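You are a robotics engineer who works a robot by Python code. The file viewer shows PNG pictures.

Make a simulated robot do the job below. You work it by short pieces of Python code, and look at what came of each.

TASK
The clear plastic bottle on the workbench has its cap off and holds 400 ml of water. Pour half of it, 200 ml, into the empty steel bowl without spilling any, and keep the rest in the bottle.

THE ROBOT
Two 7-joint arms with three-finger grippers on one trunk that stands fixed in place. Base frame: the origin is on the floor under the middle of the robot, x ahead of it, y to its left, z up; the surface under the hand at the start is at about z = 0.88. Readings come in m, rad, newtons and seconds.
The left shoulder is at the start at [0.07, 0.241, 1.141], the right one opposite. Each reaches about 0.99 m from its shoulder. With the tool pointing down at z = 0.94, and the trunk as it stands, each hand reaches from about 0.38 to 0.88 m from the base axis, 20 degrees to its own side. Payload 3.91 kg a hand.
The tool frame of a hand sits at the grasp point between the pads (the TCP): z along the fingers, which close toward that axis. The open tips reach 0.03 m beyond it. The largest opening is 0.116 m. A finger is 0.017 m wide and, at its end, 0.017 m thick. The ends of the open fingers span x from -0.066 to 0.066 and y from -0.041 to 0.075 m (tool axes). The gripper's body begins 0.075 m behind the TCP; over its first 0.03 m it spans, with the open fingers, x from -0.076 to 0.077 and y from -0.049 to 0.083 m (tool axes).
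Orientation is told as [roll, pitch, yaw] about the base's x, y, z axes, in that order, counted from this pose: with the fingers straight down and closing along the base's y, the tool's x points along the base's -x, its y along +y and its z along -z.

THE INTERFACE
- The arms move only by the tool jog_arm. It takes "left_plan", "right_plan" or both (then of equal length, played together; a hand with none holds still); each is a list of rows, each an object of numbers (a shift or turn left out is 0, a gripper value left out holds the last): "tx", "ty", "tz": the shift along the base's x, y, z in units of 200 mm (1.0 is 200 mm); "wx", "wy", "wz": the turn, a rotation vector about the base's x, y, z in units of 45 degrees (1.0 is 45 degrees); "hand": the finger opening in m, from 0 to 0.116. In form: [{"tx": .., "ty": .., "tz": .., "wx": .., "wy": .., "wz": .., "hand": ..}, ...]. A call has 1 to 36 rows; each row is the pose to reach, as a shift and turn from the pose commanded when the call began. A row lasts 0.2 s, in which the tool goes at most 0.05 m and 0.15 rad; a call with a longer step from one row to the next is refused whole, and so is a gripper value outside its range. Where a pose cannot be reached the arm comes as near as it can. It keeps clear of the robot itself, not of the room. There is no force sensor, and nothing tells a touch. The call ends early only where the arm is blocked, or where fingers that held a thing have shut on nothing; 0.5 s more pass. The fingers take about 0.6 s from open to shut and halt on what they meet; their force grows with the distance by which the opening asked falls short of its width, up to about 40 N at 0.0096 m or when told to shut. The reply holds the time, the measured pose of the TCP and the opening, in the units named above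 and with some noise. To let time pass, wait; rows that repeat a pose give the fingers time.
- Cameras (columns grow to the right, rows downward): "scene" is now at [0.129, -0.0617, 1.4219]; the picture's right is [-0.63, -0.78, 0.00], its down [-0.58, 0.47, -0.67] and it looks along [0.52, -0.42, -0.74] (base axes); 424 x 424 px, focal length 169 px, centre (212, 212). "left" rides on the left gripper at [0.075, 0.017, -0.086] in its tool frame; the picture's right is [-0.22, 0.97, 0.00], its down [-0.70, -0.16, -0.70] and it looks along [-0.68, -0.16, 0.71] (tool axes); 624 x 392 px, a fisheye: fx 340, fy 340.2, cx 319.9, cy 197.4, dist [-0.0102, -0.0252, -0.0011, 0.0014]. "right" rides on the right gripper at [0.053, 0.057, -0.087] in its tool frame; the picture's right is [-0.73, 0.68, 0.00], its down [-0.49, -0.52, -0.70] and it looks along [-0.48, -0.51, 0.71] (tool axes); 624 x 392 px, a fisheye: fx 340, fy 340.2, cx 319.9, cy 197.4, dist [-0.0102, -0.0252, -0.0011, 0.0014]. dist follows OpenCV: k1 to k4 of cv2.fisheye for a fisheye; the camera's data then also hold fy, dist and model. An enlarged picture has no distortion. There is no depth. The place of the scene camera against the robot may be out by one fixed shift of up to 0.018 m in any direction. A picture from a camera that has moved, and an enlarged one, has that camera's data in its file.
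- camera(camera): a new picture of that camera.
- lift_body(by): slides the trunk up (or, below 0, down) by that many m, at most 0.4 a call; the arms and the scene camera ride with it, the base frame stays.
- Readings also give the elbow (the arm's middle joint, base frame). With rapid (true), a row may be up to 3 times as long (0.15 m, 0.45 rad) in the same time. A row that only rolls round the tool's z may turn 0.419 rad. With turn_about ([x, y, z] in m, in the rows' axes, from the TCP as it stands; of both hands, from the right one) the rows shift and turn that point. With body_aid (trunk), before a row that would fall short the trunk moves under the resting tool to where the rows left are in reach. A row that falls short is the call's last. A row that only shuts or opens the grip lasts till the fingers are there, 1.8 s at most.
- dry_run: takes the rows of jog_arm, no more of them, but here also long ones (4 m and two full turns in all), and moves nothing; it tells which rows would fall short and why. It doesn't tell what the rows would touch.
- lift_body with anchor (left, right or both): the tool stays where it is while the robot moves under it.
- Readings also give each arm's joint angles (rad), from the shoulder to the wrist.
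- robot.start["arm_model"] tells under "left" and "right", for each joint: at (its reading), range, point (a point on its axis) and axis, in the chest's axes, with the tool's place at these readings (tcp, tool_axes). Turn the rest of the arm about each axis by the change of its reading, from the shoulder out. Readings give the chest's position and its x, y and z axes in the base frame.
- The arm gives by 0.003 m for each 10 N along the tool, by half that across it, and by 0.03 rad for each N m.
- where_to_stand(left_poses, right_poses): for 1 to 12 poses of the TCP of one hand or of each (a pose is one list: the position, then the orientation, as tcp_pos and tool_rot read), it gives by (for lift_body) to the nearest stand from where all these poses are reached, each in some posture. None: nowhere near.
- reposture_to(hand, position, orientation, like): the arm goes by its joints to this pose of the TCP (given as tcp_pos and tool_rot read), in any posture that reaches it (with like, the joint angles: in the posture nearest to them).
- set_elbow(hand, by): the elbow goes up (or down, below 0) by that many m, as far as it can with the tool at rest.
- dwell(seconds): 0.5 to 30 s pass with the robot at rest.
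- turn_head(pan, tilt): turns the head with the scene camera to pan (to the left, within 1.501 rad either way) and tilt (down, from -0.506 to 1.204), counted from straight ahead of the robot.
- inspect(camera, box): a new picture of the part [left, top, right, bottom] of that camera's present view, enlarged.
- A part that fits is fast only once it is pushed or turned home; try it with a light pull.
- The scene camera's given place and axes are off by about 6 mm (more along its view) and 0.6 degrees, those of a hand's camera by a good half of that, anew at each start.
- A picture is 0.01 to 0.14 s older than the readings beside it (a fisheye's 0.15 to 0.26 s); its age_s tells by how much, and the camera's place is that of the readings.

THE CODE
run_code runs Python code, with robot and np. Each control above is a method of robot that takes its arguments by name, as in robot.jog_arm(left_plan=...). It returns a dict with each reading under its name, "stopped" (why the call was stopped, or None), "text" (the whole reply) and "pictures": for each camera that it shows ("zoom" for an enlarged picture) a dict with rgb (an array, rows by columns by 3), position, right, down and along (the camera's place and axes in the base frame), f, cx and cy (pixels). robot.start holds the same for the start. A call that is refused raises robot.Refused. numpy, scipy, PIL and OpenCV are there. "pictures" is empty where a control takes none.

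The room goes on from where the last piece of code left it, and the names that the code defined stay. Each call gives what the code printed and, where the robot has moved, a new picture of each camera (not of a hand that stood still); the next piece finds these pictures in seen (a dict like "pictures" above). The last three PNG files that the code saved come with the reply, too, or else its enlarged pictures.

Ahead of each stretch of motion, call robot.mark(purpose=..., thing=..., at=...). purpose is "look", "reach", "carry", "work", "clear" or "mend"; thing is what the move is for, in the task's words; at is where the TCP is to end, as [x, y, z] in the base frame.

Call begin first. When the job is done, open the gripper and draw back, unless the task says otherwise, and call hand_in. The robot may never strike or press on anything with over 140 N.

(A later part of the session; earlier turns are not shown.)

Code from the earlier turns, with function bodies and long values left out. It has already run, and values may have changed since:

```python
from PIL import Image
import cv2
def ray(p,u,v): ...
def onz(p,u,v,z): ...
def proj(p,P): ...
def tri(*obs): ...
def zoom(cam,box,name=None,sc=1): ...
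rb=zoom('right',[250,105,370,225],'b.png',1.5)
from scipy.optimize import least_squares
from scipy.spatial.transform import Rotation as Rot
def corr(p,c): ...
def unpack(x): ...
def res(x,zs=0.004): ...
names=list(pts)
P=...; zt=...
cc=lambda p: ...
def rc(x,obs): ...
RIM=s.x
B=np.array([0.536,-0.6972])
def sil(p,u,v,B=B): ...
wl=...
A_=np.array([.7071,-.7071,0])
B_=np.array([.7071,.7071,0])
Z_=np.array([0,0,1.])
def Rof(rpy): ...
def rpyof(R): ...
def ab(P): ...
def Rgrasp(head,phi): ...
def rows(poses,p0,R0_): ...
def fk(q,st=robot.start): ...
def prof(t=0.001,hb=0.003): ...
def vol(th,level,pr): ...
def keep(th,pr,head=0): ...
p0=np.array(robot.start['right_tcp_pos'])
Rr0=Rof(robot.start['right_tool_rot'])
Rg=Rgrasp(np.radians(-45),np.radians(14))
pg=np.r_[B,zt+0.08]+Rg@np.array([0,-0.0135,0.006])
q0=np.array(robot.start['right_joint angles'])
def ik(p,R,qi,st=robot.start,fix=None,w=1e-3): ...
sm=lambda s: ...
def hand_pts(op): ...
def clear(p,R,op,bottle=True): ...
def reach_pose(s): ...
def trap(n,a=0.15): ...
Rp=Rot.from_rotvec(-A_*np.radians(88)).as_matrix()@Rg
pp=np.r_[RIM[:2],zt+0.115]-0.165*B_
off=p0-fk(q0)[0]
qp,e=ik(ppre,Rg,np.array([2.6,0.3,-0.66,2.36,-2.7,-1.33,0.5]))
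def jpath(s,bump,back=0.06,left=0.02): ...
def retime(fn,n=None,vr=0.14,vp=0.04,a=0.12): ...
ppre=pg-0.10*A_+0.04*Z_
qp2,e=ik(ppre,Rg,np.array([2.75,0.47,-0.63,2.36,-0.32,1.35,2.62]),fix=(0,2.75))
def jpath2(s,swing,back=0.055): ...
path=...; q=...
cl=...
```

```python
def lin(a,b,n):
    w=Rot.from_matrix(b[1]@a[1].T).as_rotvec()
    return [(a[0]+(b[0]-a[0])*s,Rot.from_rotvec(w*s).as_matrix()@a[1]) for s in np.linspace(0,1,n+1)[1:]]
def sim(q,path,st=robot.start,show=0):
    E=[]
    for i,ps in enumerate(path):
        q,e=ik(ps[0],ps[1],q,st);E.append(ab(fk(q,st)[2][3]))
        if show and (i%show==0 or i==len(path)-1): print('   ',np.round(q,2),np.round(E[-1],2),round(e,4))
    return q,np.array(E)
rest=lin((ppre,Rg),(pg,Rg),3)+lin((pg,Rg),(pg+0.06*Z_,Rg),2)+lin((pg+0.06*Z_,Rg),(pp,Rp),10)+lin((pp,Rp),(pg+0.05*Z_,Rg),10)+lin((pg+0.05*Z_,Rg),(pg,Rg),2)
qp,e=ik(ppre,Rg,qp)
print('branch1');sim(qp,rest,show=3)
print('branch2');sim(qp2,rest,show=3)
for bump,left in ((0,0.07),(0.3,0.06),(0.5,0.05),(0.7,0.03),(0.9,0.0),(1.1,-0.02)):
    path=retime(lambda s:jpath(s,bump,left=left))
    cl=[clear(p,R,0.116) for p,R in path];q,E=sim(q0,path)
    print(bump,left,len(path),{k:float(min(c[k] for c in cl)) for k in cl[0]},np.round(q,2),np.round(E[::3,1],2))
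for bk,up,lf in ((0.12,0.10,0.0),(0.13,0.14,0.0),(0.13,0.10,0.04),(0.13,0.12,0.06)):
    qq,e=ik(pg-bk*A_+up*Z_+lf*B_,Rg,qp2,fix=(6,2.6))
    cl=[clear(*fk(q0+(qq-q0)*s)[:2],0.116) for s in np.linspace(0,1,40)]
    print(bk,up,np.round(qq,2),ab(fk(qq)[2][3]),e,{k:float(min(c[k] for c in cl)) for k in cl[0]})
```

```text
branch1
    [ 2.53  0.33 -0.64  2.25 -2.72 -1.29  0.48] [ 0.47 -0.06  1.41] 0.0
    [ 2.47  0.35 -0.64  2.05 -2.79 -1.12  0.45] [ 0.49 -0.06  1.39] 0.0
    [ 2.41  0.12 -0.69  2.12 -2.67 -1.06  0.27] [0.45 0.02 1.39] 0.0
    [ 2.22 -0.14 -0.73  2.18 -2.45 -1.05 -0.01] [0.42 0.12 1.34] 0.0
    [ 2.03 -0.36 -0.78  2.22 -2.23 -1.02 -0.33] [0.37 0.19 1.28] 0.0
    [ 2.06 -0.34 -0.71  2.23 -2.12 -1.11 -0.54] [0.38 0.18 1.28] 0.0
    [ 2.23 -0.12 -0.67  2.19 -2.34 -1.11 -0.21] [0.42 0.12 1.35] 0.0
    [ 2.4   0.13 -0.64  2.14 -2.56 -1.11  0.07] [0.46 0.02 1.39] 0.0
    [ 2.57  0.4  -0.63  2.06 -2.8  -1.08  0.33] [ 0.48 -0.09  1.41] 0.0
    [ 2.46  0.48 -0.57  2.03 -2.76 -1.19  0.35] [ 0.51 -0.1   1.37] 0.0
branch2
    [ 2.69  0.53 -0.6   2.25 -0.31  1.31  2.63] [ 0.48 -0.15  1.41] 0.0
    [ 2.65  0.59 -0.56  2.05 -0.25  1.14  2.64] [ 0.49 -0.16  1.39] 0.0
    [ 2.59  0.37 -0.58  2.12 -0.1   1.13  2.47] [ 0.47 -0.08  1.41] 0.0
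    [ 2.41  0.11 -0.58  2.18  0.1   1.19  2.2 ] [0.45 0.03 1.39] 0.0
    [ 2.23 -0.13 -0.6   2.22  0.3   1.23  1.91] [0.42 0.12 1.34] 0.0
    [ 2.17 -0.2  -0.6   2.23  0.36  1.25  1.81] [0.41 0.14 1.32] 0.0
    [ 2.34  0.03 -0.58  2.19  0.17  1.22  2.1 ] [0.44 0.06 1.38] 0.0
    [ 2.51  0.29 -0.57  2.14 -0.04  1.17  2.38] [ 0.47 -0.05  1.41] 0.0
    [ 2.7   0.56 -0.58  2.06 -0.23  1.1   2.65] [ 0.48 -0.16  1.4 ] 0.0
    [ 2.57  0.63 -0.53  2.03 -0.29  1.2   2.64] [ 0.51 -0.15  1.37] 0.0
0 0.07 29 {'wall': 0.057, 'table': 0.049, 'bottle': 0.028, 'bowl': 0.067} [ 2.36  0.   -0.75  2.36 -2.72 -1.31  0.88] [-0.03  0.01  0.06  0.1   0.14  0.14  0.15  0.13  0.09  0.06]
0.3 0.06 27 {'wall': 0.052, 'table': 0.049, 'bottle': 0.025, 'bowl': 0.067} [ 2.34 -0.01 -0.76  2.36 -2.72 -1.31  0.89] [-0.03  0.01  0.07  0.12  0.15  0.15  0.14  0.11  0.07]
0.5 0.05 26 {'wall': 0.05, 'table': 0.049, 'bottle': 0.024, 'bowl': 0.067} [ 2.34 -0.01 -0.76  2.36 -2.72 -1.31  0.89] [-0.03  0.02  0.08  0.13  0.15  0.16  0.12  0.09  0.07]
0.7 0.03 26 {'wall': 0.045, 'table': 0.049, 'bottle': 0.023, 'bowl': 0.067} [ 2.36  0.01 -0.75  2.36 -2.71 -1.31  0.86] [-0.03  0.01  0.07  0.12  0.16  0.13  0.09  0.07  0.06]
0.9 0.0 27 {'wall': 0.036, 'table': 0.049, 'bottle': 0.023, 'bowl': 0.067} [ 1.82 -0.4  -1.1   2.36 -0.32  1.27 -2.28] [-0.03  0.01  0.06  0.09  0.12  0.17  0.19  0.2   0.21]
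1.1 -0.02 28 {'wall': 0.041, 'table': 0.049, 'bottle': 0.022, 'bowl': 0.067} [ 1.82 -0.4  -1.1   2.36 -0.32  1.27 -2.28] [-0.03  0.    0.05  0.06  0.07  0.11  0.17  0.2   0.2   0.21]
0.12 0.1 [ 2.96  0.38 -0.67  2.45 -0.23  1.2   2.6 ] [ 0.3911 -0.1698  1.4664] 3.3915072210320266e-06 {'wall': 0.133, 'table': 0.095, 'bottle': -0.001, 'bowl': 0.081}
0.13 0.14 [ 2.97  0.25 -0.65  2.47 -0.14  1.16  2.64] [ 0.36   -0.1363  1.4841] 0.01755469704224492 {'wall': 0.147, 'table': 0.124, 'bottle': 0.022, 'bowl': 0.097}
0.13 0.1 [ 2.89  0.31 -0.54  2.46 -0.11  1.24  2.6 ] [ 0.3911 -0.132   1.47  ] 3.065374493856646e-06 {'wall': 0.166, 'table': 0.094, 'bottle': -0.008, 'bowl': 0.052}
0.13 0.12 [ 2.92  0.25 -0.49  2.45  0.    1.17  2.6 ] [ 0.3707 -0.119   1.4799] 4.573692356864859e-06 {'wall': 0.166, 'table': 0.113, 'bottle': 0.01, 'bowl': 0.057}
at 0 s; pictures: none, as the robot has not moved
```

```python
Rm=Rot.from_rotvec(-A_*np.radians(45)).as_matrix()@Rg
pm=(pg+pp)/2+0.03*Z_
for bump,left in ((0,0.07),(0,0.05),(0.3,0.06),(0.3,0.045),(0.5,0.05),(0.5,0.035),(0.7,0.03)):
    path=retime(lambda s:jpath(s,bump,left=left))
    cl=[clear(p,R,0.116) for p,R in path]
    print(bump,left,len(path),min(c['wall'] for c in cl),robot.dry_run(right_plan=rows(path+[(pg,Rg),(pg+0.04*Z_,Rg),(pm,Rm),(pp,Rp),(pm,Rm),(pg,Rg)],p0,Rr0))['text'])
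```

```text
0 0.07 29 0.057 right hand would fall short: row 33, 34 (row 33: joint 5 at its end (1 is at the shoulder); short by 0.012 m and 1.257 rad; another posture of the arm reaches the last pose; with body_aid the robot looks for a place from which the rows are in reach)
0 0.05 29 0.038 right hand would fall short: row 33, 34 (row 33: joint 5 at its end (1 is at the shoulder); short by 0.012 m and 1.257 rad; another posture of the arm reaches the last pose; with body_aid the robot looks for a place from which the rows are in reach)
0.3 0.06 27 0.052 right hand would fall short: row 31, 32 (row 31: joint 5 at its end (1 is at the shoulder); short by 0.013 m and 1.222 rad; another posture of the arm reaches the last pose; with body_aid the robot looks for a place from which the rows are in reach)
0.3 0.045 27 0.037 right hand would fall short: row 31, 32 (row 31: joint 5 at its end (1 is at the shoulder); short by 0.011 m and 1.239 rad; another posture of the arm reaches the last pose; with body_aid the robot looks for a place from which the rows are in reach)
0.5 0.05 26 0.05 right hand would fall short: row 10, 30, 31 (row 10: the arm would meet the robot's body; short by 0.013 m and 0.14 rad; another posture of the arm reaches the last pose; with body_aid the robot looks for a place from which the rows are in reach)
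0.5 0.035 26 0.035 right hand would fall short: row 10, 30, 31 (row 10: the arm would meet the robot's body; short by 0.006 m and 0.052 rad; another posture of the arm reaches the last pose; with body_aid the robot looks for a place from which the rows are in reach)
0.7 0.03 26 0.045 right hand would fall short: row 10, 30, 31 (row 10: the arm would meet the robot's body; short by 0.006 m and 0.052 rad; another posture of the arm reaches the last pose; with body_aid the robot looks for a place from which the rows are in reach)
at 0 s; pictures: scene
```

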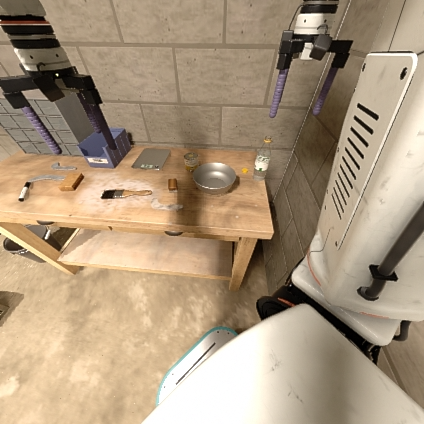

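```python
def rows(poses,p0,R0_):
    out=[];wp=np.zeros(3)
    for ps in poses:
        t=(ps[0]-p0)/0.2; w=Rot.from_matrix(ps[1]@R0_.T).as_rotvec(); n=np.linalg.norm(w)
        if n>1:
            w2=w*(n-2*np.pi)/n
            if np.linalg.norm(w2-wp)<np.linalg.norm(w-wp): w=w2
        wp=w; w=w/(np.pi/4)
        r=dict(tx=t[0],ty=t[1],tz=t[2],wx=w[0],wy=w[1],wz=w[2])
        if len(ps)>2 and ps[2] is not None: r['hand']=ps[2]
        out.append({k:float(v) for k,v in r.items()})
    return out
tail=[(pg,Rg),(pm,Rm),(pp,Rp),(pm,Rm),(pg,Rg)]
for bump,left in ((0,0.07),(0.3,0.06),(0.4,0.065),(0.5,0.07),(0.7,0.06)):
    path=retime(lambda s:jpath(s,bump,left=left))
    cl=[clear(p,R,0.116) for p,R in path]
    print(bump,left,len(path),min(c['wall'] for c in cl),robot.dry_run(right_plan=rows(path+tail,p0,Rr0))['text'])
for swing in (-20,-10,0,10):
    path=retime(lambda s:jpath2(s,swing),vr=0.148,a=0.08)
    cl=[clear(p,R,0.116) for p,R in path]
    print('b2',swing,len(path),robot.dry_run(right_plan=rows((path[::-2][::-1]+tail),p0,Rr0))['text'],sim(q0,path)[0])
```

```text
0 0.07 29 0.057 every row is in reach
0.3 0.06 27 0.052 every row is in reach
0.4 0.065 26 0.06 right hand would fall short: row 7 (row 7: the arm would meet the robot's body; short by 0.019 m and 0.14 rad; another posture of the arm reaches the last pose; with body_aid the robot looks for a place from which the rows are in reach)
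0.5 0.07 26 0.07 right hand would fall short: row 8 (row 8: the arm would meet the robot's body; short by 0.019 m and 0.14 rad; another posture of the arm reaches the last pose; with body_aid the robot looks for a place from which the rows are in reach)
0.7 0.06 26 0.075 right hand would fall short: row 8 (row 8: the arm would meet the robot's body; short by 0.021 m and 0.14 rad; another posture of the arm reaches the last pose; with body_aid the robot looks for a place from which the rows are in reach)
b2 -20 34 every row is in reach [ 2.9661  0.7227 -0.642   2.3577 -0.3391  1.3721  2.3009]
b2 -10 33 every row is in reach [ 2.0378 -0.4014 -1.1976  2.2911  2.8623 -0.9921  1.7029]
b2 0 31 right hand would fall short: row 13, 14, 15, 16, 17, 18, 19, 20, 21 (row 13: joint 5 at its end (1 is at the shoulder); short by 0.009 m and 0.349 rad; another posture of the arm reaches the last pose; with body_aid the robot looks for a place from which the rows are in reach) [ 2.0378 -0.4014 -1.1976  2.2911  2.8623 -0.9921  1.7029]
b2 10 30 right hand would fall short: row 12, 13, 14, 15, 16, 17, 18, 19, 20 (row 12: joint 5 at its end (1 is at the shoulder); short by 0.008 m and 0.297 rad; another posture of the arm reaches the last pose; with body_aid the robot looks for a place from which the rows are in reach) [ 2.0378 -0.4014 -1.1976  2.2911  2.8623 -0.9921  1.7029]
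at 0 s; pictures: scene
```

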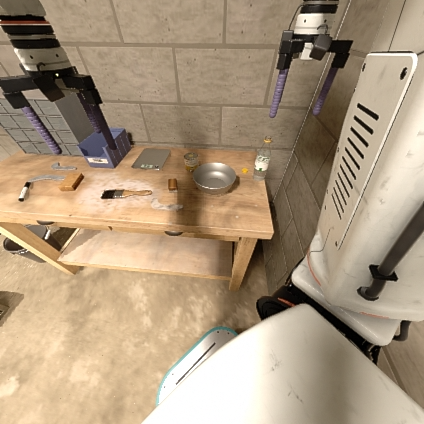

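```python
path=retime(lambda s:jpath(s,0.05,left=0.07))
d=robot.dry_run(right_plan=rows(path+tail,p0,Rr0))['text'];print(len(path),d)
assert d.startswith('every')
robot.mark(purpose='reach',thing='clear plastic bottle',at=[float(v) for v in pg])
st=robot.jog_arm(right_plan=rows(path,p0,Rr0));print(st['text'])
cmd=path[-1];print(cmd[0],rpyof(cmd[1]),ab(st['right_elbow']))
```

```text
28 every row is in reach
clock: 6.7
left_tcp_pos: [0.614, -0.0825, 1.2505]
left_tool_rot: [0.002, 0.002, 0.002]
left_opening: 0.1162
left_joint angles: [2.539, -0.208, 0.653, 0.906, 0.449, -1.998, 1.3]
left_elbow: [0.2916, 0.1446, 1.4191]
right_tcp_pos: [0.478, -0.622, 0.9979]
right_tool_rot: [0.006, 1.325, 2.365]
right_opening: 0.1162
right_joint angles: [2.501, 0.147, -0.7, 2.374, -2.717, -1.326, 0.672]
right_elbow: [0.3085, -0.3144, 1.4158]
right joints allow a turn about the tool's z of: [2.967, -1.92]
trunk travel left (down, up): [-0.678, 0.162]
chest position: [0.005, -0.0018, 1.1397]
chest axes: [[1.0, 0.0, -0.0036], [0.0, 1.0, 0.0017], [0.0036, -0.0017, 1.0]]
head pan, tilt: [-0.679, 0.833]
[ 0.479  -0.6211  0.9967] [0.     1.3265 2.3562] [ 0.4405 -0.0042  1.4158]
at 7 s; pictures: scene, right
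```

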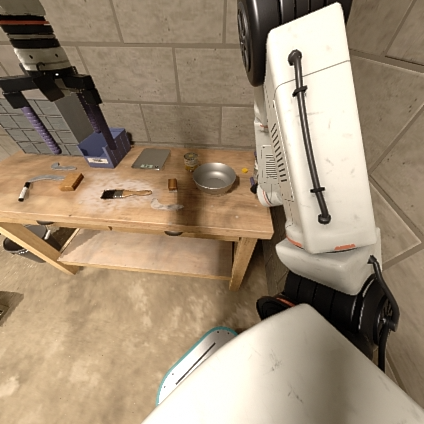

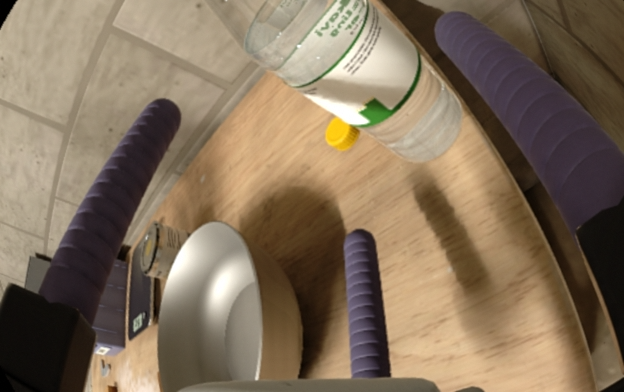

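```python
def virt(srcs,target,f,size,up=Z_):
    o=np.array(srcs[0]['position']);al=target-o;al/=np.linalg.norm(al);ri=np.cross(al,up);ri/=np.linalg.norm(ri);dn=np.cross(al,ri)
    W,H=size;u,v=np.meshgrid(np.arange(W)+.0,np.arange(H)+.0)
    D=al+((u-W/2)/f)[...,None]*ri+((v-H/2)/f)[...,None]*dn
    out=np.zeros((H,W,3),np.uint8)
    for p in srcs:
        uv=proj(p,D.reshape(-1,3)+np.array(p['position'])).reshape(H,W,2).astype(np.float32)-0.5
        im=cv2.remap(p['rgb'],uv[...,0],uv[...,1],cv2.INTER_CUBIC)
        m=(uv[...,0]>1)&(uv[...,1]>1)&(uv[...,0]<p['rgb'].shape[1]-2)&(uv[...,1]<p['rgb'].shape[0]-2)&(D@np.array(p['along'])>0)
        out[m]=im[m]
    return dict(position=o,right=ri,down=dn,along=al,f=f,cx=W/2,cy=H/2,rgb=out)
st1=st;F1=seen['right']
z1=[zoom('right',b) for b in ([190,0,330,140],[280,0,420,140],[350,45,480,175],[150,210,320,380])]
V1=virt([F1]+z1,np.r_[B,zt+0.105],800,(600,1000))
im=V1['rgb'].copy()
def circ(c,r,n=60,R=np.eye(3)):
    t=np.linspace(0,2*np.pi,n,endpoint=False);return np.array(c)+r*np.stack([np.cos(t),np.sin(t),0*t],1)@R.T
def dots(im,p,P,col=(255,0,0),sc=1):
    for u,v in proj(p,P)*sc:
        if abs(u)<5000 and abs(v)<5000: cv2.circle(im,(int(round(u)),int(round(v))),1,col,-1)
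for h,r in ((0,0.029),(0.1408,0.0293),(0.2134,0.013)): dots(im,V1,circ(np.r_[B,zt+h],r))
dots(im,V1,P[names.index('cap')])
Image.fromarray(im).save('a.png')
im=z1[3]['rgb'].copy();dots(im,z1[3],circ(RIM[:3],RIM[3]));Image.fromarray(im).save('b.png')
```

```text
at 7 s; pictures: a.png, b.png
```

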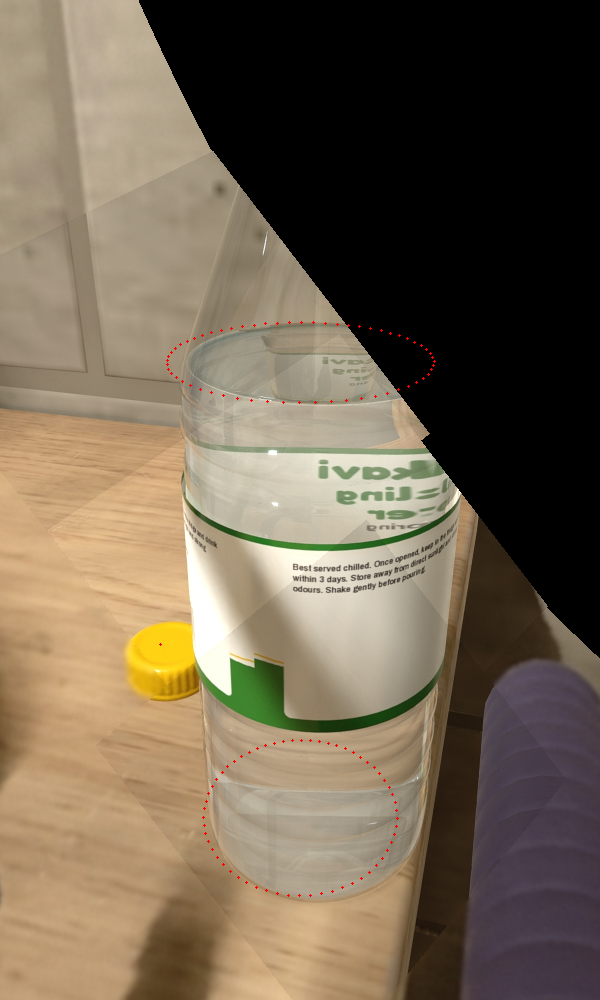

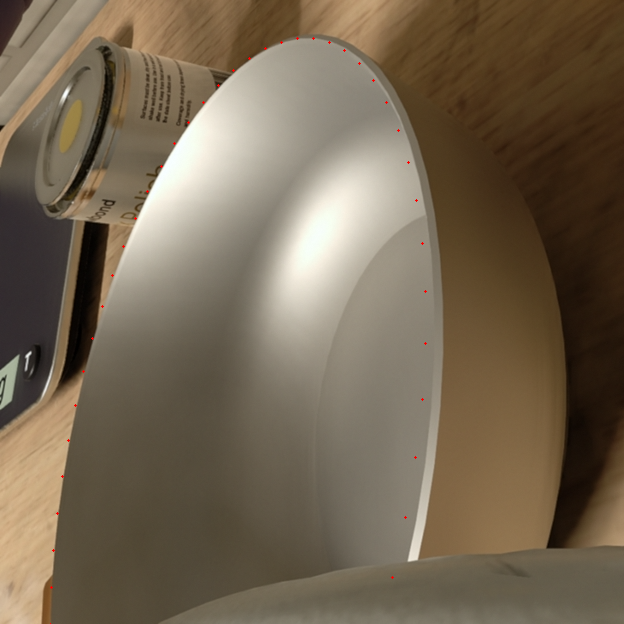

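```python
def tool(st): return np.array(st['right_tcp_pos']),Rof(st['right_tool_rot'])
def totool(p,st):
    t,R=tool(st);q=dict(p);q['position']=R.T@(np.array(p['position'])-t)
    for k in('right','down','along'): q[k]=R.T@np.array(p[k])
    return q
Ft=totool(F1,st1);Ft0=totool(robot.start['pictures']['right'],robot.start)
for k in('position','right','down','along'): print(k,Ft[k],Ft0[k])
def finger_sil(o,rho):
    P_=[]
    for an in (90,210,330):
        c=rho*np.array([np.cos(np.radians(an)),np.sin(np.radians(an)),0]);r=0.0085
        d=(o-c)*[1,1,0];D=np.linalg.norm(d);d/=D;n=np.cross(Z_,d);ca=r/D;sa_=np.sqrt(1-ca*ca)
        for sg in(1,-1): P_+=[c+r*(ca*d+sg*sa_*n)+Z_*z for z in np.linspace(-0.07,0.0215,20)]
        s0=c+Z_*0.0215;d=o-s0;d/=np.linalg.norm(d);e1=np.cross(d,Z_);e1/=np.linalg.norm(e1);e2=np.cross(d,e1)
        P_+=[s0+r*(np.cos(t)*e1+np.sin(t)*e2) for t in np.linspace(0,6.28,20)]
    return np.array(P_)
im=cv2.resize(F1['rgb'],None,fx=2.5,fy=2.5,interpolation=cv2.INTER_CUBIC)
dots(im,Ft,finger_sil(Ft['position'],0.0665),sc=2.5);Image.fromarray(im).save('a.png')
```

```text
position [ 0.054   0.058  -0.0878] [ 0.0534  0.057  -0.0883]
right [-0.733   0.6802 -0.0013] [-0.7331  0.6801 -0.0023]
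down [-0.4849 -0.524  -0.7002] [-0.485  -0.5253 -0.6991]
along [-0.4771 -0.5127  0.7138] [-0.4767 -0.5115  0.7149]
at 7 s; pictures: a.png
```

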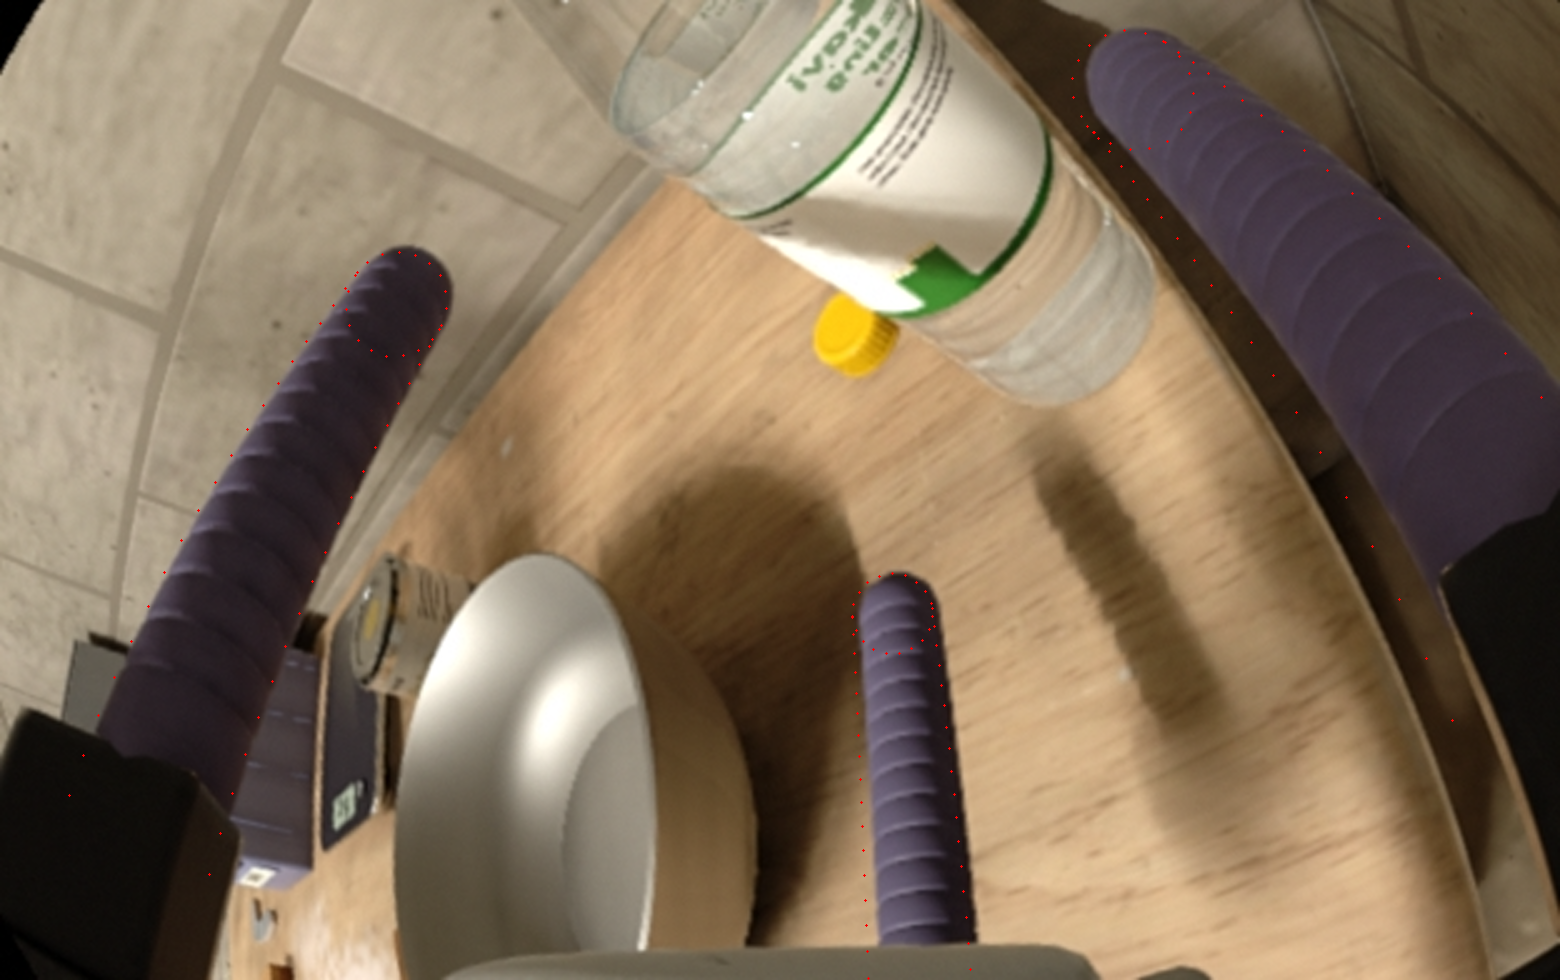

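```python
fz=[zoom('right',b) for b in ([40,90,200,290],[290,220,440,370],[425,5,600,180])]
edge=[]
for i,p in enumerate(fz):
    im=cv2.GaussianBlur(p['rgb'].astype(np.float32),(0,0),1.0)
    m=((im[...,2]-0.5*(im[...,1]+im[...,0])*0.9)>0).astype(np.uint8)
    m=cv2.morphologyEx(m,cv2.MORPH_OPEN,np.ones((5,5)))
    c=max(cv2.findContours(m,cv2.RETR_EXTERNAL,cv2.CHAIN_APPROX_NONE)[0],key=cv2.contourArea)[:,0,:]
    c=c[(c.min(1)>5)&(c.max(1)<560)][::12]
    pt=totool(p,st1)
    edge.append(np.array([ray(pt,u+.5,v+.5)[1] for u,v in c]))
    o_t=pt['position']
def segdist(o,D,c):
    out=[]
    for d in D:
        w=c-o; dz=d[2]; t=np.clip((-(w[2])+(w@d)*dz)/(1-dz*dz),-0.2,0.0215); out.append(np.linalg.norm(np.cross(w+Z_*t,d)))
    return np.array(out)
def rf(x):
    R=Rot.from_rotvec(x[3:6]).as_matrix();r=[]
    for D,an in zip(edge,(330,210,90)):
        r+=list((segdist(o_t+x[:3],D@R.T,0.0665*np.array([np.cos(np.radians(an)),np.sin(np.radians(an)),0]))-x[6])/0.0002)
    return np.r_[r,x[:3]/0.003,x[3:6]/0.005]
s=least_squares(rf,np.r_[np.zeros(6),0.0085],loss='cauchy');print(s.x,np.median(abs(s.fun))*0.2,o_t)
CT=s.x[:6]
def rcorr(p,st):
    t,R=tool(st);return corr(p,np.r_[R@CT[:3],R@CT[3:]])
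V1c=rcorr(V1,st1);rbc=rcorr(rb,robot.start)
print('cap',tri((V1c,160,640),(rbc,792/1.5,355/1.5)))
wl2=[(rbc,u,v) for p,u,v in wl if p is rb]+[(V1c,u,v) for u,v in [(188,364),(300,323),(320,403),(230,334),(230,392),(390,398)]]
s=least_squares(lambda x:[np.linalg.norm(onz(p,u,v,x[2])[:2]-x[:2])-x[3] for p,u,v in wl2],[*B,1.02,0.03]);print(s.x,np.round(s.fun*1000,1))
print('label notch',tri((V1c,284,662),(rbc,477/1.5,239/1.5)),tri((V1c,230,654),(rbc,546/1.5,238/1.5)))
for u,v in [(181,400),(182,480),(461,490),(193,660),(444,660),(203,720),(433,740),(211,820),(425,820)]: print((u,v),sil(V1c,u,v),sil(V1c,u,v,s.x[:2]))
print(onz(V1c,315,901,zt),onz(V1c,315,901,zt+0.004))
```

```text
[-0.0008 -0.0022  0.0004 -0.004   0.0015 -0.0004  0.0073] 0.19307188368646988 [ 0.054   0.058  -0.0878]
cap (array([ 0.6127, -0.6822,  0.8963]), [np.float64(0.00014440303663399638), np.float64(0.00014440303663404324)])
[ 0.5344 -0.6992  1.0184  0.029 ] [ 0.2  0.3 -0.1  0.4  0.1  0.8 -0.5  0.1 -0.7  0.6 -0.2 -0.9 -0.4  0.2]
label notch (array([ 0.5126, -0.6779,  0.9575]), [np.float64(0.0004045166435161857), np.float64(0.0004045166435160426)]) (array([ 0.523 , -0.6695,  0.9559]), [np.float64(0.00044713610380357066), np.float64(0.0004471361038035148)])
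(181, 400) (0.0279, 0.1317) (0.0303, 0.132)
(182, 480) (0.0289, 0.1123) (0.0314, 0.1127)
(461, 490) (-0.0364, 0.1115) (-0.0338, 0.1114)
(193, 660) (0.0295, 0.0602) (0.0319, 0.0609)
(444, 660) (-0.0366, 0.0629) (-0.034, 0.0628)
(203, 720) (0.028, 0.0393) (0.0304, 0.0401)
(433, 740) (-0.0359, 0.0355) (-0.0333, 0.0354)
(211, 820) (0.0277, 0.0006) (0.0301, 0.0015)
(425, 820) (-0.0359, 0.0048) (-0.0334, 0.0046)
[ 0.5082 -0.6847  0.8782] [ 0.5057 -0.6832  0.8822]
at 7 s; pictures: 062_zoom.png, 063_zoom.png, 064_zoom.png
```

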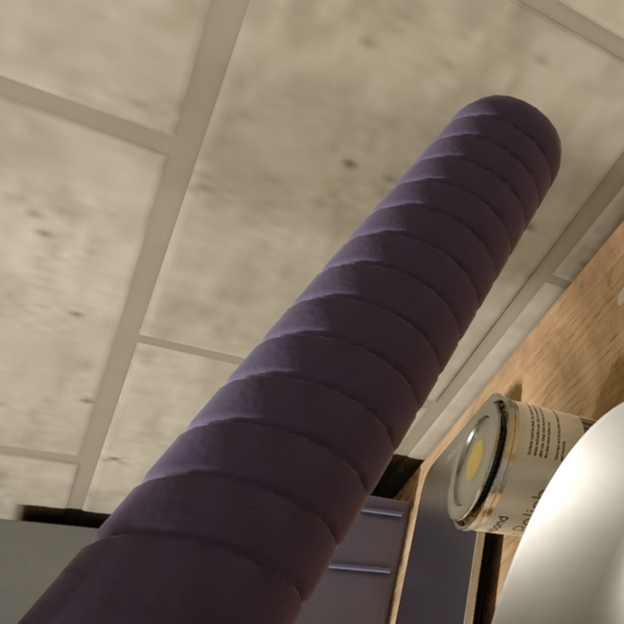

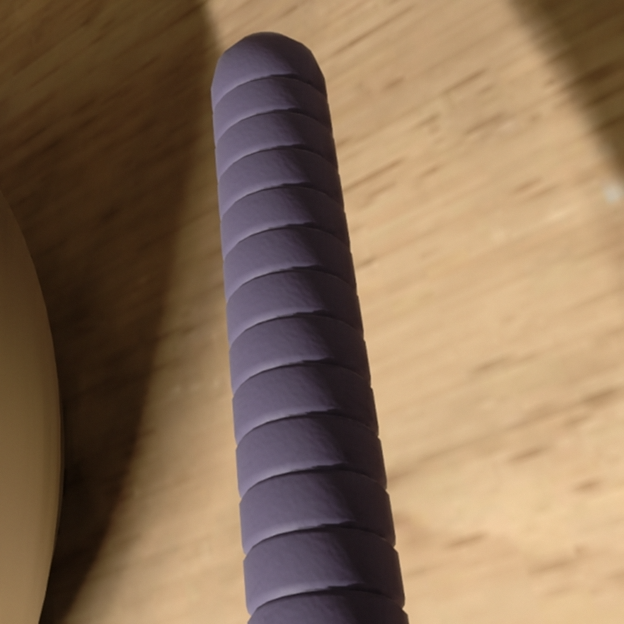

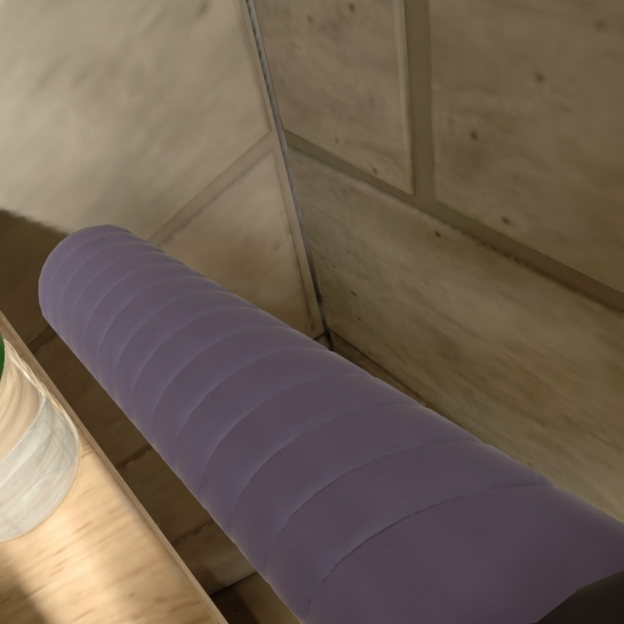

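```python
B=np.array([0.5343,-0.6993])
pg=np.r_[B,0.959]+Rg@np.array([0,-0.0135,0.005])
path=[(ppre+(pg-ppre)*s,Rg,0.116) for s in trap(7,0.35)]+[(pg,Rg,0.104),(pg,Rg,0.094),(pg,Rg,0.085)]
print([clear(p,R,0.116) for p,R,_ in path[3:7]])
robot.mark(purpose='reach',thing='clear plastic bottle',at=[float(v) for v in pg])
st=robot.jog_arm(right_plan=rows(path,*cmd));print(st['text'])
cmd=path[-1][:2];print(cmd[0],rpyof(cmd[1]),ab(st['right_elbow']))
```

```text
[{'wall': np.float64(0.159), 'table': np.float64(0.025), 'bottle': np.float64(0.007), 'bowl': np.float64(0.065)}, {'wall': np.float64(0.158), 'table': np.float64(0.017), 'bottle': np.float64(0.007), 'bowl': np.float64(0.062)}, {'wall': np.float64(0.158), 'table': np.float64(0.012), 'bottle': np.float64(0.006), 'bowl': np.float64(0.062)}, {'wall': np.float64(0.158), 'table': np.float64(0.01), 'bottle': np.float64(0.006), 'bowl': np.float64(0.062)}]
clock: 9.7
left_tcp_pos: [0.6141, -0.0828, 1.2504]
left_tool_rot: [0.002, 0.002, 0.002]
left_opening: 0.1162
left_joint angles: [2.541, -0.206, 0.653, 0.908, 0.449, -1.998, 1.3]
left_elbow: [0.2947, 0.146, 1.4192]
right_tcp_pos: [0.5452, -0.6935, 0.9616]
right_tool_rot: [0.002, 1.318, 2.36]
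right_opening: 0.087
right_joint angles: [2.33, 0.267, -0.681, 2.051, -2.773, -1.178, 0.641]
right_elbow: [0.3427, -0.3578, 1.3666]
right joints allow a turn about the tool's z of: [3.316, -5.934]
trunk travel left (down, up): [-0.678, 0.162]
chest position: [0.003, -0.003, 1.1398]
chest axes: [[1.0, 0.0, -0.0039], [0.0, 1.0, 0.0022], [0.0039, -0.0022, 1.0]]
head pan, tilt: [-0.679, 0.833]
[ 0.5473 -0.6932  0.9578] [0.     1.3265 2.3562] [ 0.4953 -0.0107  1.3666]
at 10 s; pictures: scene, right
```

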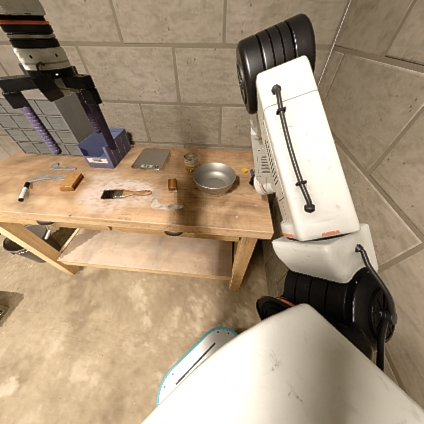

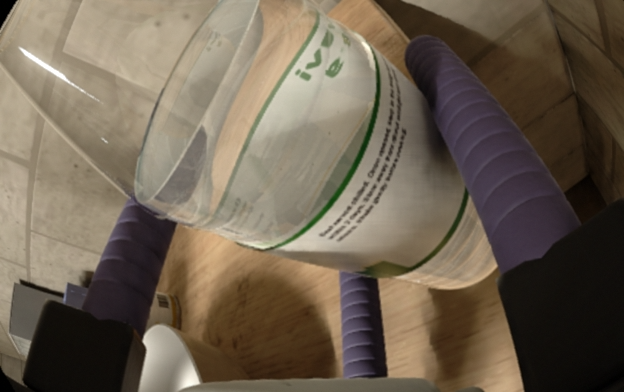

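```python
def tiles(cam='right'):
    F=robot.camera(camera=cam);out=[F['pictures'][cam]]
    for x in (0,130,260,390):
        for y in (0,110,222): out.append(zoom(cam,[x,y,x+170,y+170]))
    return F,out
st2=st;Fr,T2=tiles();print(Fr['text'])
V2=virt(T2,np.r_[B,zt+0.11],480,(900,1100))
Image.fromarray(V2['rgb']).save('a.png')
V2c=rcorr(V2,st2);im=V2['rgb'].copy()
for h,r in ((0.003,0.031),(0.1405,0.029),(0.112,0.0325),(0.06,0.0325),(0.172,0.02),(0.2134,0.013)): dots(im,V2c,circ(np.r_[B,zt+h],r))
Image.fromarray(im).save('b.png')
l2=zoom('left',[0,40,100,140],'c.png')
```

```text
taken
at 10 s; pictures: a.png, b.png, c.png
```

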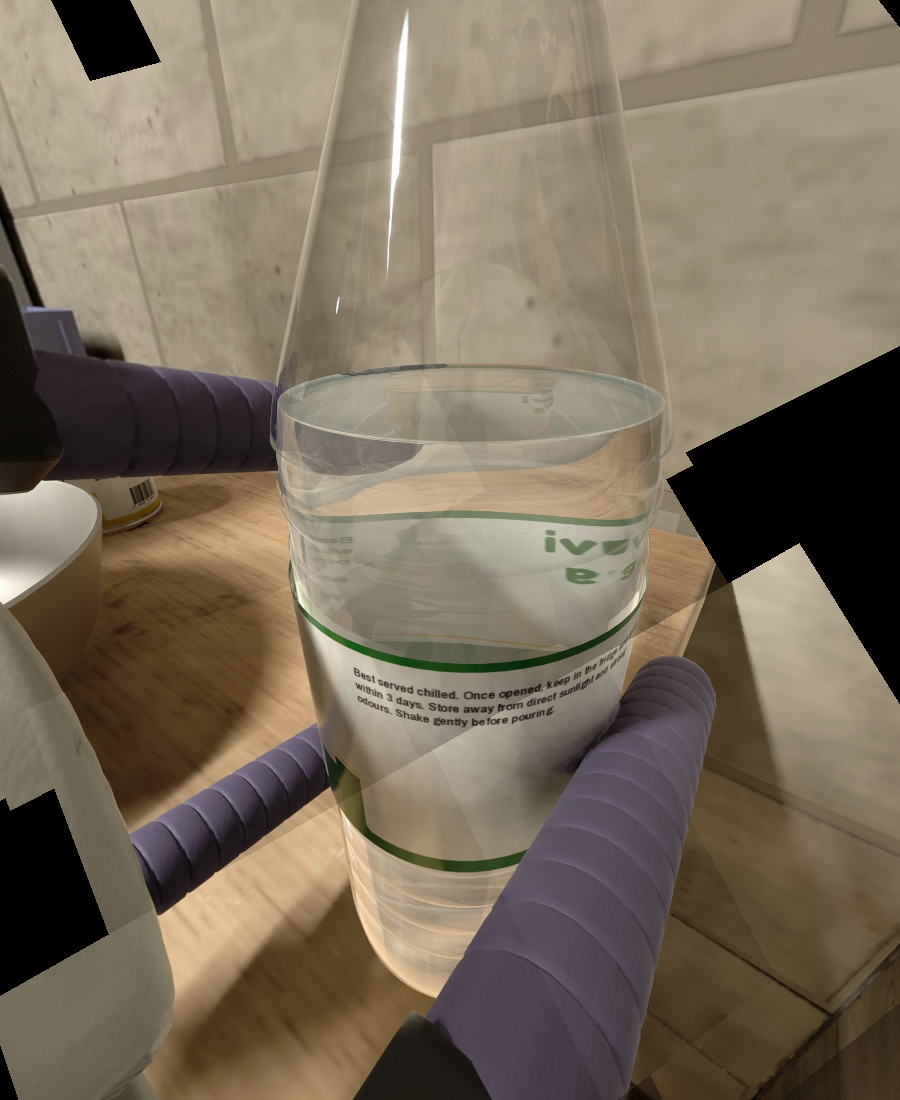

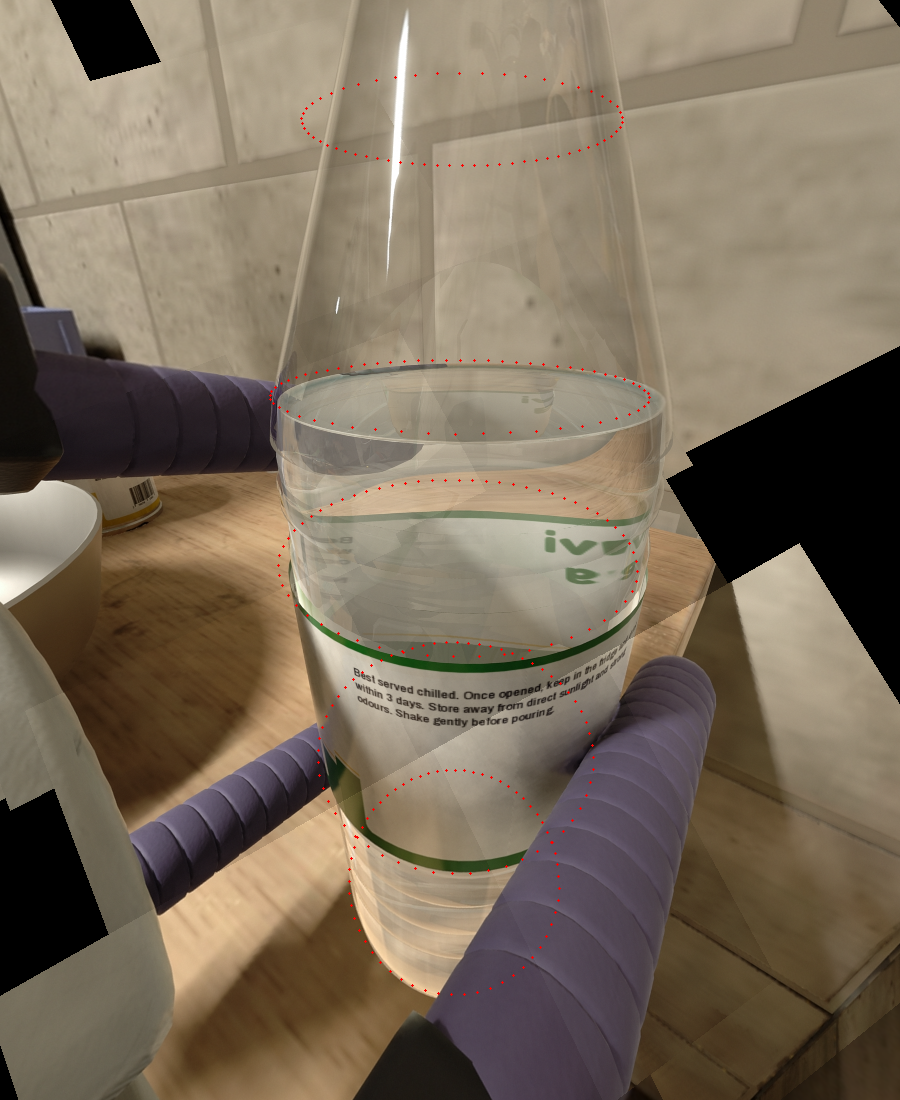

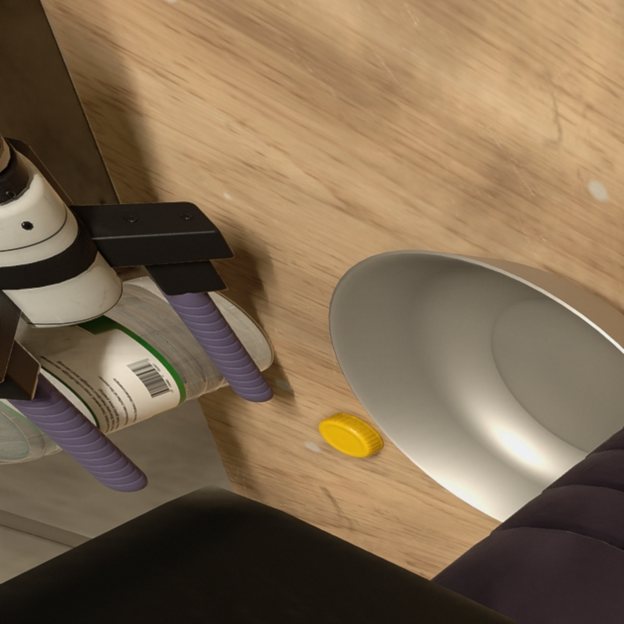

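```python
wr=[(279,402),(665,404),(470,365),(470,442),(350,374),(590,373),(340,431),(600,433)]
lt=[(470,664),(400,657),(340,635),(298,598),(289,570),(540,657),(600,634),(640,599),(647,578)]
lb=[(470,872),(420,866),(380,846),(520,864)]
sl=[(351,0),(335,100),(317,200),(297,300),(277,400),(271,440)];sr=[(607,0),(622,100),(637,200),(653,300),(668,400),(673,440)]
lab=[(290,580),(312,700),(645,590),(626,680)]
def inframe(p,t,R):
    q=dict(p);q['position']=R.T@(np.array(p['position'])-t)
    for k in('right','down','along'): q[k]=R.T@np.array(p[k])
    return q
def conesil(p,a,b):
    o,d1=ray(p,*a);_,d2=ray(p,*b);n=np.cross(d1,d2);n/=np.hypot(n[0],n[1]);n*=np.sign(n@o-n[2]*0.15)
    return lambda h:n@o-n[2]*h
def fb(x,show=False):
    R=Rot.from_rotvec([x[2],x[3],0]).as_matrix();p=inframe(V2c,np.r_[x[:2],zt],R);r=[]
    r+=[np.linalg.norm(onz(p,u,v,x[4])[:2])-x[5] for u,v in wr[:2]]
    r+=[(np.linalg.norm(onz(p,u,v,x[4])[:2])-x[5])*0.15 for u,v in wr[2:]]
    r+=[np.linalg.norm(onz(p,u,v,x[6])[:2])-0.0325 for u,v in lt]
    r+=[np.linalg.norm(onz(p,u,v,x[7])[:2])-0.0325 for u,v in lb]
    for u,v in lab:
        o,d=ray(p,u,v);r.append(abs(np.cross(o,d)[2])/np.hypot(d[0],d[1])-0.0325)
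    L_=conesil(p,sl[0],sl[4]);R_=conesil(p,sr[0],sr[4]);r+=[L_(h)-R_(h) for h in(0.14,0.175)]
    if show: print([(h,round(L_(h),4),round(R_(h),4)) for h in(0.13,0.135,0.14,0.16,0.175,0.185)])
    return np.array(r)*1000
s=least_squares(fb,[*B,0,0,0.14,0.029,0.11,0.06]);print(s.x,np.round(s.fun,1));fb(s.x,True);FB=s.x
Rb2=Rot.from_rotvec([FB[2],FB[3],0]).as_matrix();tb2=np.r_[FB[:2],zt]
t,R=tool(st2);print('base in tool',R.T@(tb2-t),'axis',R.T@Rb2[:,2],'axis ab',ab(Rb2[:,2]))
# rail end
for uv in [(231,259),(226,233),(226,288),(268,398)]:
    o,d=ray(cc(dict(l2,cam='left')),*uv);o=R.T@(o-t);d=R.T@d;e=np.array([-.866,-.5,0]);n=np.array([.5,-.866,0])
    for w in(0.009,-0.009):
        Q=o+d*(w-o@n)/(d@n);print(uv,w,round(Q@e,4),Q,R@Q+t)
```

```text
[ 0.533  -0.7012 -0.0008  0.0063  0.1396  0.0295  0.1108  0.0613] [-0.   0.   0.  -0.  -0.2  0.1  0.  -0.   0.1  0.3  0.1 -0.1  0.1 -0.
 -0.4 -0.3 -0.1 -0.   0.1 -0.2  0.1  0.   0.1 -0.1  0.2 -0.2 -0.1]
[(0.13, np.float64(0.0332), np.float64(0.0334)), (0.135, np.float64(0.0315), np.float64(0.0317)), (0.14, np.float64(0.0297), np.float64(0.0299)), (0.16, np.float64(0.0227), np.float64(0.0229)), (0.175, np.float64(0.0175), np.float64(0.0176)), (0.185, np.float64(0.014), np.float64(0.0141))]
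base in tool [-0.0816  0.014   0.0177] axis [ 0.9692 -0.0045 -0.2463] axis ab [0.0039 0.005  1.    ]
(231, 259) 0.009 0.0805 [-0.0652 -0.048  -0.0815] [ 0.5116 -0.5923  0.9188]
(231, 259) -0.009 0.0835 [-0.0768 -0.0339 -0.0653] [ 0.5107 -0.6113  0.9036]
(226, 233) 0.009 0.0847 [-0.0688 -0.0501 -0.0979] [ 0.5012 -0.5789  0.9194]
(226, 233) -0.009 0.0878 [-0.0805 -0.0361 -0.0823] [ 0.4999 -0.5975  0.9042]
(226, 288) 0.009 0.0715 [-0.0574 -0.0435 -0.0629] [ 0.5226 -0.6096  0.9217]
(226, 288) -0.009 0.0741 [-0.0687 -0.0293 -0.046 ] [ 0.5221 -0.6292  0.9066]
(268, 398) 0.009 0.0583 [-0.046  -0.0369  0.0253] [ 0.5805 -0.6765  0.9107]
(268, 398) -0.009 0.0605 [-0.0569 -0.0224  0.0454] [ 0.5821 -0.6986  0.8952]
at 10 s; pictures: none, as the robot has not moved
```

```python
from scipy.optimize import brentq
def prof(rb_=0.031,rn=0.011,dt=0.0007):
    def mk(hb):
        h=np.linspace(hb,0.2125,900);return h,np.clip(0.0298-dt-0.35*(h-0.14),rn,rb_)
    return mk(brentq(lambda hb:vol(0,0.1396,mk(hb))-400,-0.01,0.02))
pr=prof();print(pr[0][0],[(d,round(keep(np.radians(d),pr))) for d in (65,70,72,74,76,78,80,82,83,84,85,86,87,88,90)])
lev=lambda th,V,pr:brentq(lambda l:vol(th,l,pr)-V,-0.05,0.25)
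for d in (65,70,72,74):
    th=np.radians(d);print(d,'lip above water',0.2125*np.cos(th)-0.011*np.sin(th)-lev(th,400,pr))
tbt=np.array([-0.0816,0.014,0.0177]);axt=np.array([0.9692,-0.003,-0.2463]);mt=tbt+0.2125*axt
BW=np.array([0.627,-0.477,0.950])
def Rt(d): return Rot.from_rotvec(-A_/np.linalg.norm(A_)*np.radians(d)).as_matrix()@Rg
def pour_pose(d):
    m=np.r_[BW[:2],1.006+(87-d)*0.0017]-0.040*B_;R=Rt(d);return m-R@mt,R
bowl_pts=np.concatenate([circ(np.r_[BW[:2],z],r,120) for z,r in((0.950,0.1005),(0.935,0.097),(0.92,0.094),(0.90,0.086))])
def clear2(p,R):
    H=hand_pts(0.088);W=H[:,:3]@R.T+p
    dh=(np.linalg.norm(W[:,None]-bowl_pts,axis=2).min(1)-H[:,3]).min()
    b=R@tbt+p;a=R@axt;X=bowl_pts-b;h=X@a;r=np.linalg.norm(X-h[:,None]*a,axis=1)
    hh=np.linspace(0,0.2125,60);rr=np.clip(0.0298-0.35*(hh-0.14),0.017,0.0325)
    db=np.hypot(h[:,None]-hh,r[:,None]-rr).min()
    return np.round([dh,db,b[2]-0.032*np.sqrt(1-min(a[2]**2,1))-zt,(W[:,2]-H[:,3]).min()-zt],3)
pe,_=pour_pose(71)
def carry(s):
    d=71*sm((s-0.17)/0.83)
    p=pg+(pe-pg)*[1,1,0]*sm((s-0.08)/0.75)+Z_*((pe[2]-pg[2])*sm(s/0.36)+0.008*np.sin(np.pi*s)**2)
    return p,Rt(d)
path=[(pg,Rg,0.081)]+[carry(s) for s in np.linspace(0,1,27)[1:]]
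for ps in path[::2]: print(np.round(ab(ps[0]),3),clear2(*ps[:2]))
for d in (74,78,82,86,89): print(d,ab(pour_pose(d)[0]),clear2(*pour_pose(d)))
print(robot.dry_run(right_plan=rows(path+[pour_pose(d) for d in(76,82,89,70)]+[carry(0.6),carry(0.3),carry(0)],*cmd))['text'])
```

```text
0.006873338674234956 [(65, 460), (70, 441), (72, 430), (74, 416), (76, 397), (78, 371), (80, 336), (82, 296), (83, 275), (84, 254), (85, 232), (86, 210), (87, 188), (88, 167), (90, 125)]
65 lip above water 0.016034332954961747
70 lip above water 0.008804403785124912
72 lip above water 0.005794231370582312
74 lip above water 0.002714447762543891
[ 0.877 -0.103  0.958] [ 0.064  0.109 -0.004  0.022]
[ 0.877 -0.103  0.961] [ 0.063  0.109 -0.001  0.025]
[ 0.875 -0.102  0.968] [0.06  0.107 0.006 0.032]
[ 0.867 -0.098  0.976] [0.057 0.101 0.014 0.04 ]
[ 0.857 -0.092  0.983] [0.056 0.093 0.02  0.045]
[ 0.844 -0.085  0.986] [0.056 0.085 0.022 0.045]
[ 0.829 -0.077  0.986] [0.057 0.076 0.024 0.044]
[ 0.815 -0.069  0.986] [0.059 0.066 0.027 0.044]
[ 0.803 -0.062  0.986] [0.05  0.057 0.031 0.041]
[ 0.792 -0.056  0.984] [0.037 0.047 0.037 0.039]
[ 0.786 -0.053  0.982] [0.026 0.039 0.044 0.038]
[ 0.784 -0.052  0.98 ] [0.018 0.033 0.05  0.038]
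[ 0.784 -0.052  0.979] [0.012 0.028 0.054 0.039]
[ 0.784 -0.052  0.979] [0.009 0.027 0.056 0.039]
74 [ 0.7842 -0.0543  0.9797] [0.005 0.026 0.061 0.041]
78 [ 0.7842 -0.0574  0.9814] [0.002 0.026 0.068 0.045]
82 [ 0.7842 -0.0599  0.9833] [0.001 0.026 0.076 0.049]
86 [ 0.7842 -0.0617  0.9854] [0.001 0.025 0.083 0.053]
89 [ 0.7842 -0.0627  0.987 ] [0.002 0.024 0.089 0.055]
every row is in reach
at 10 s; pictures: scene
```

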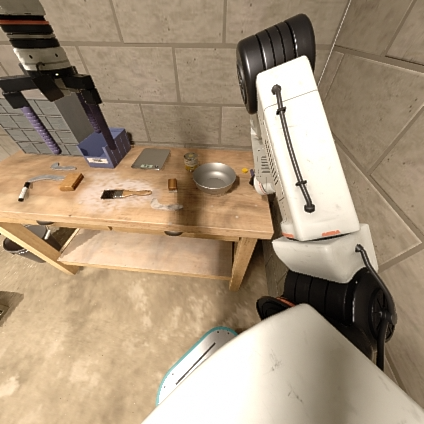

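```python
def pour_pose(d):
    m=np.r_[BW[:2],1.014+(87-d)*0.0017]-0.044*B_-0.012*A_;R=Rt(d);return m-R@mt,R
for d in (68,74,78,82,86,89): print(d,ab(pour_pose(d)[0]),clear2(*pour_pose(d)))
pe,_=pour_pose(68)
def carry(s,pg=pg):
    d=68*sm((s-0.17)/0.83)
    p=pg+(pe-pg)*[1,1,0]*sm((s-0.1)/0.75)+Z_*((pe[2]-pg[2])*sm(s/0.27)+0.012*np.sin(np.pi*s)**2)
    return p,Rt(d)
path=[(pg,Rg,0.081)]+[carry(s) for s in np.linspace(0,1,27)[1:]]
for ps in path[::3]: print(np.round(ab(ps[0]),3),clear2(*ps[:2]))
print(robot.dry_run(right_plan=rows(path+[pour_pose(d) for d in(76,82,89,70)]+[carry(0.6),carry(0.3),carry(0)],*cmd))['text'])
sim(np.array(st['right_joint angles']),path+[pour_pose(d) for d in(76,82,87)],show=6);
```

```text
68 [ 0.7722 -0.0526  0.9856] [0.02  0.036 0.059 0.045]
74 [ 0.7722 -0.0583  0.9877] [0.018 0.035 0.069 0.049]
78 [ 0.7722 -0.0614  0.9894] [0.016 0.035 0.076 0.053]
82 [ 0.7722 -0.0639  0.9913] [0.015 0.035 0.084 0.057]
86 [ 0.7722 -0.0657  0.9934] [0.015 0.034 0.091 0.061]
89 [ 0.7722 -0.0667  0.995 ] [0.015 0.033 0.097 0.063]
[ 0.877 -0.103  0.958] [ 0.064  0.109 -0.004  0.022]
[ 0.877 -0.103  0.97 ] [0.061 0.109 0.008 0.034]
[ 0.869 -0.099  0.989] [0.057 0.103 0.027 0.053]
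[ 0.851 -0.09   0.995] [0.058 0.093 0.032 0.056]
[ 0.827 -0.079  0.997] [0.06  0.081 0.034 0.056]
[ 0.804 -0.068  0.997] [0.064 0.069 0.039 0.053]
[ 0.784 -0.058  0.994] [0.047 0.057 0.045 0.049]
[ 0.773 -0.053  0.989] [0.031 0.046 0.053 0.046]
[ 0.772 -0.053  0.986] [0.022 0.038 0.058 0.045]
every row is in reach
    [ 2.31  0.27 -0.67  2.03 -2.76 -1.18  0.64] [ 0.5  -0.01  1.36] 0.0
    [ 2.38  0.21 -0.7   2.08 -2.78 -1.13  0.62] [ 0.48 -0.    1.38] 0.0
    [ 2.3  -0.03 -0.71  2.2  -2.61 -1.11  0.42] [0.43 0.08 1.37] 0.0
    [ 2.12 -0.35 -0.74  2.28 -2.36 -1.02  0.09] [0.37 0.18 1.31] 0.0
    [ 2.06 -0.4  -0.7   2.28 -2.17 -1.06 -0.28] [0.36 0.19 1.28] 0.0
    [ 2.01 -0.4  -0.73  2.28 -2.07 -1.14 -0.6 ] [0.36 0.2  1.27] 0.0
at 10 s; pictures: scene
```

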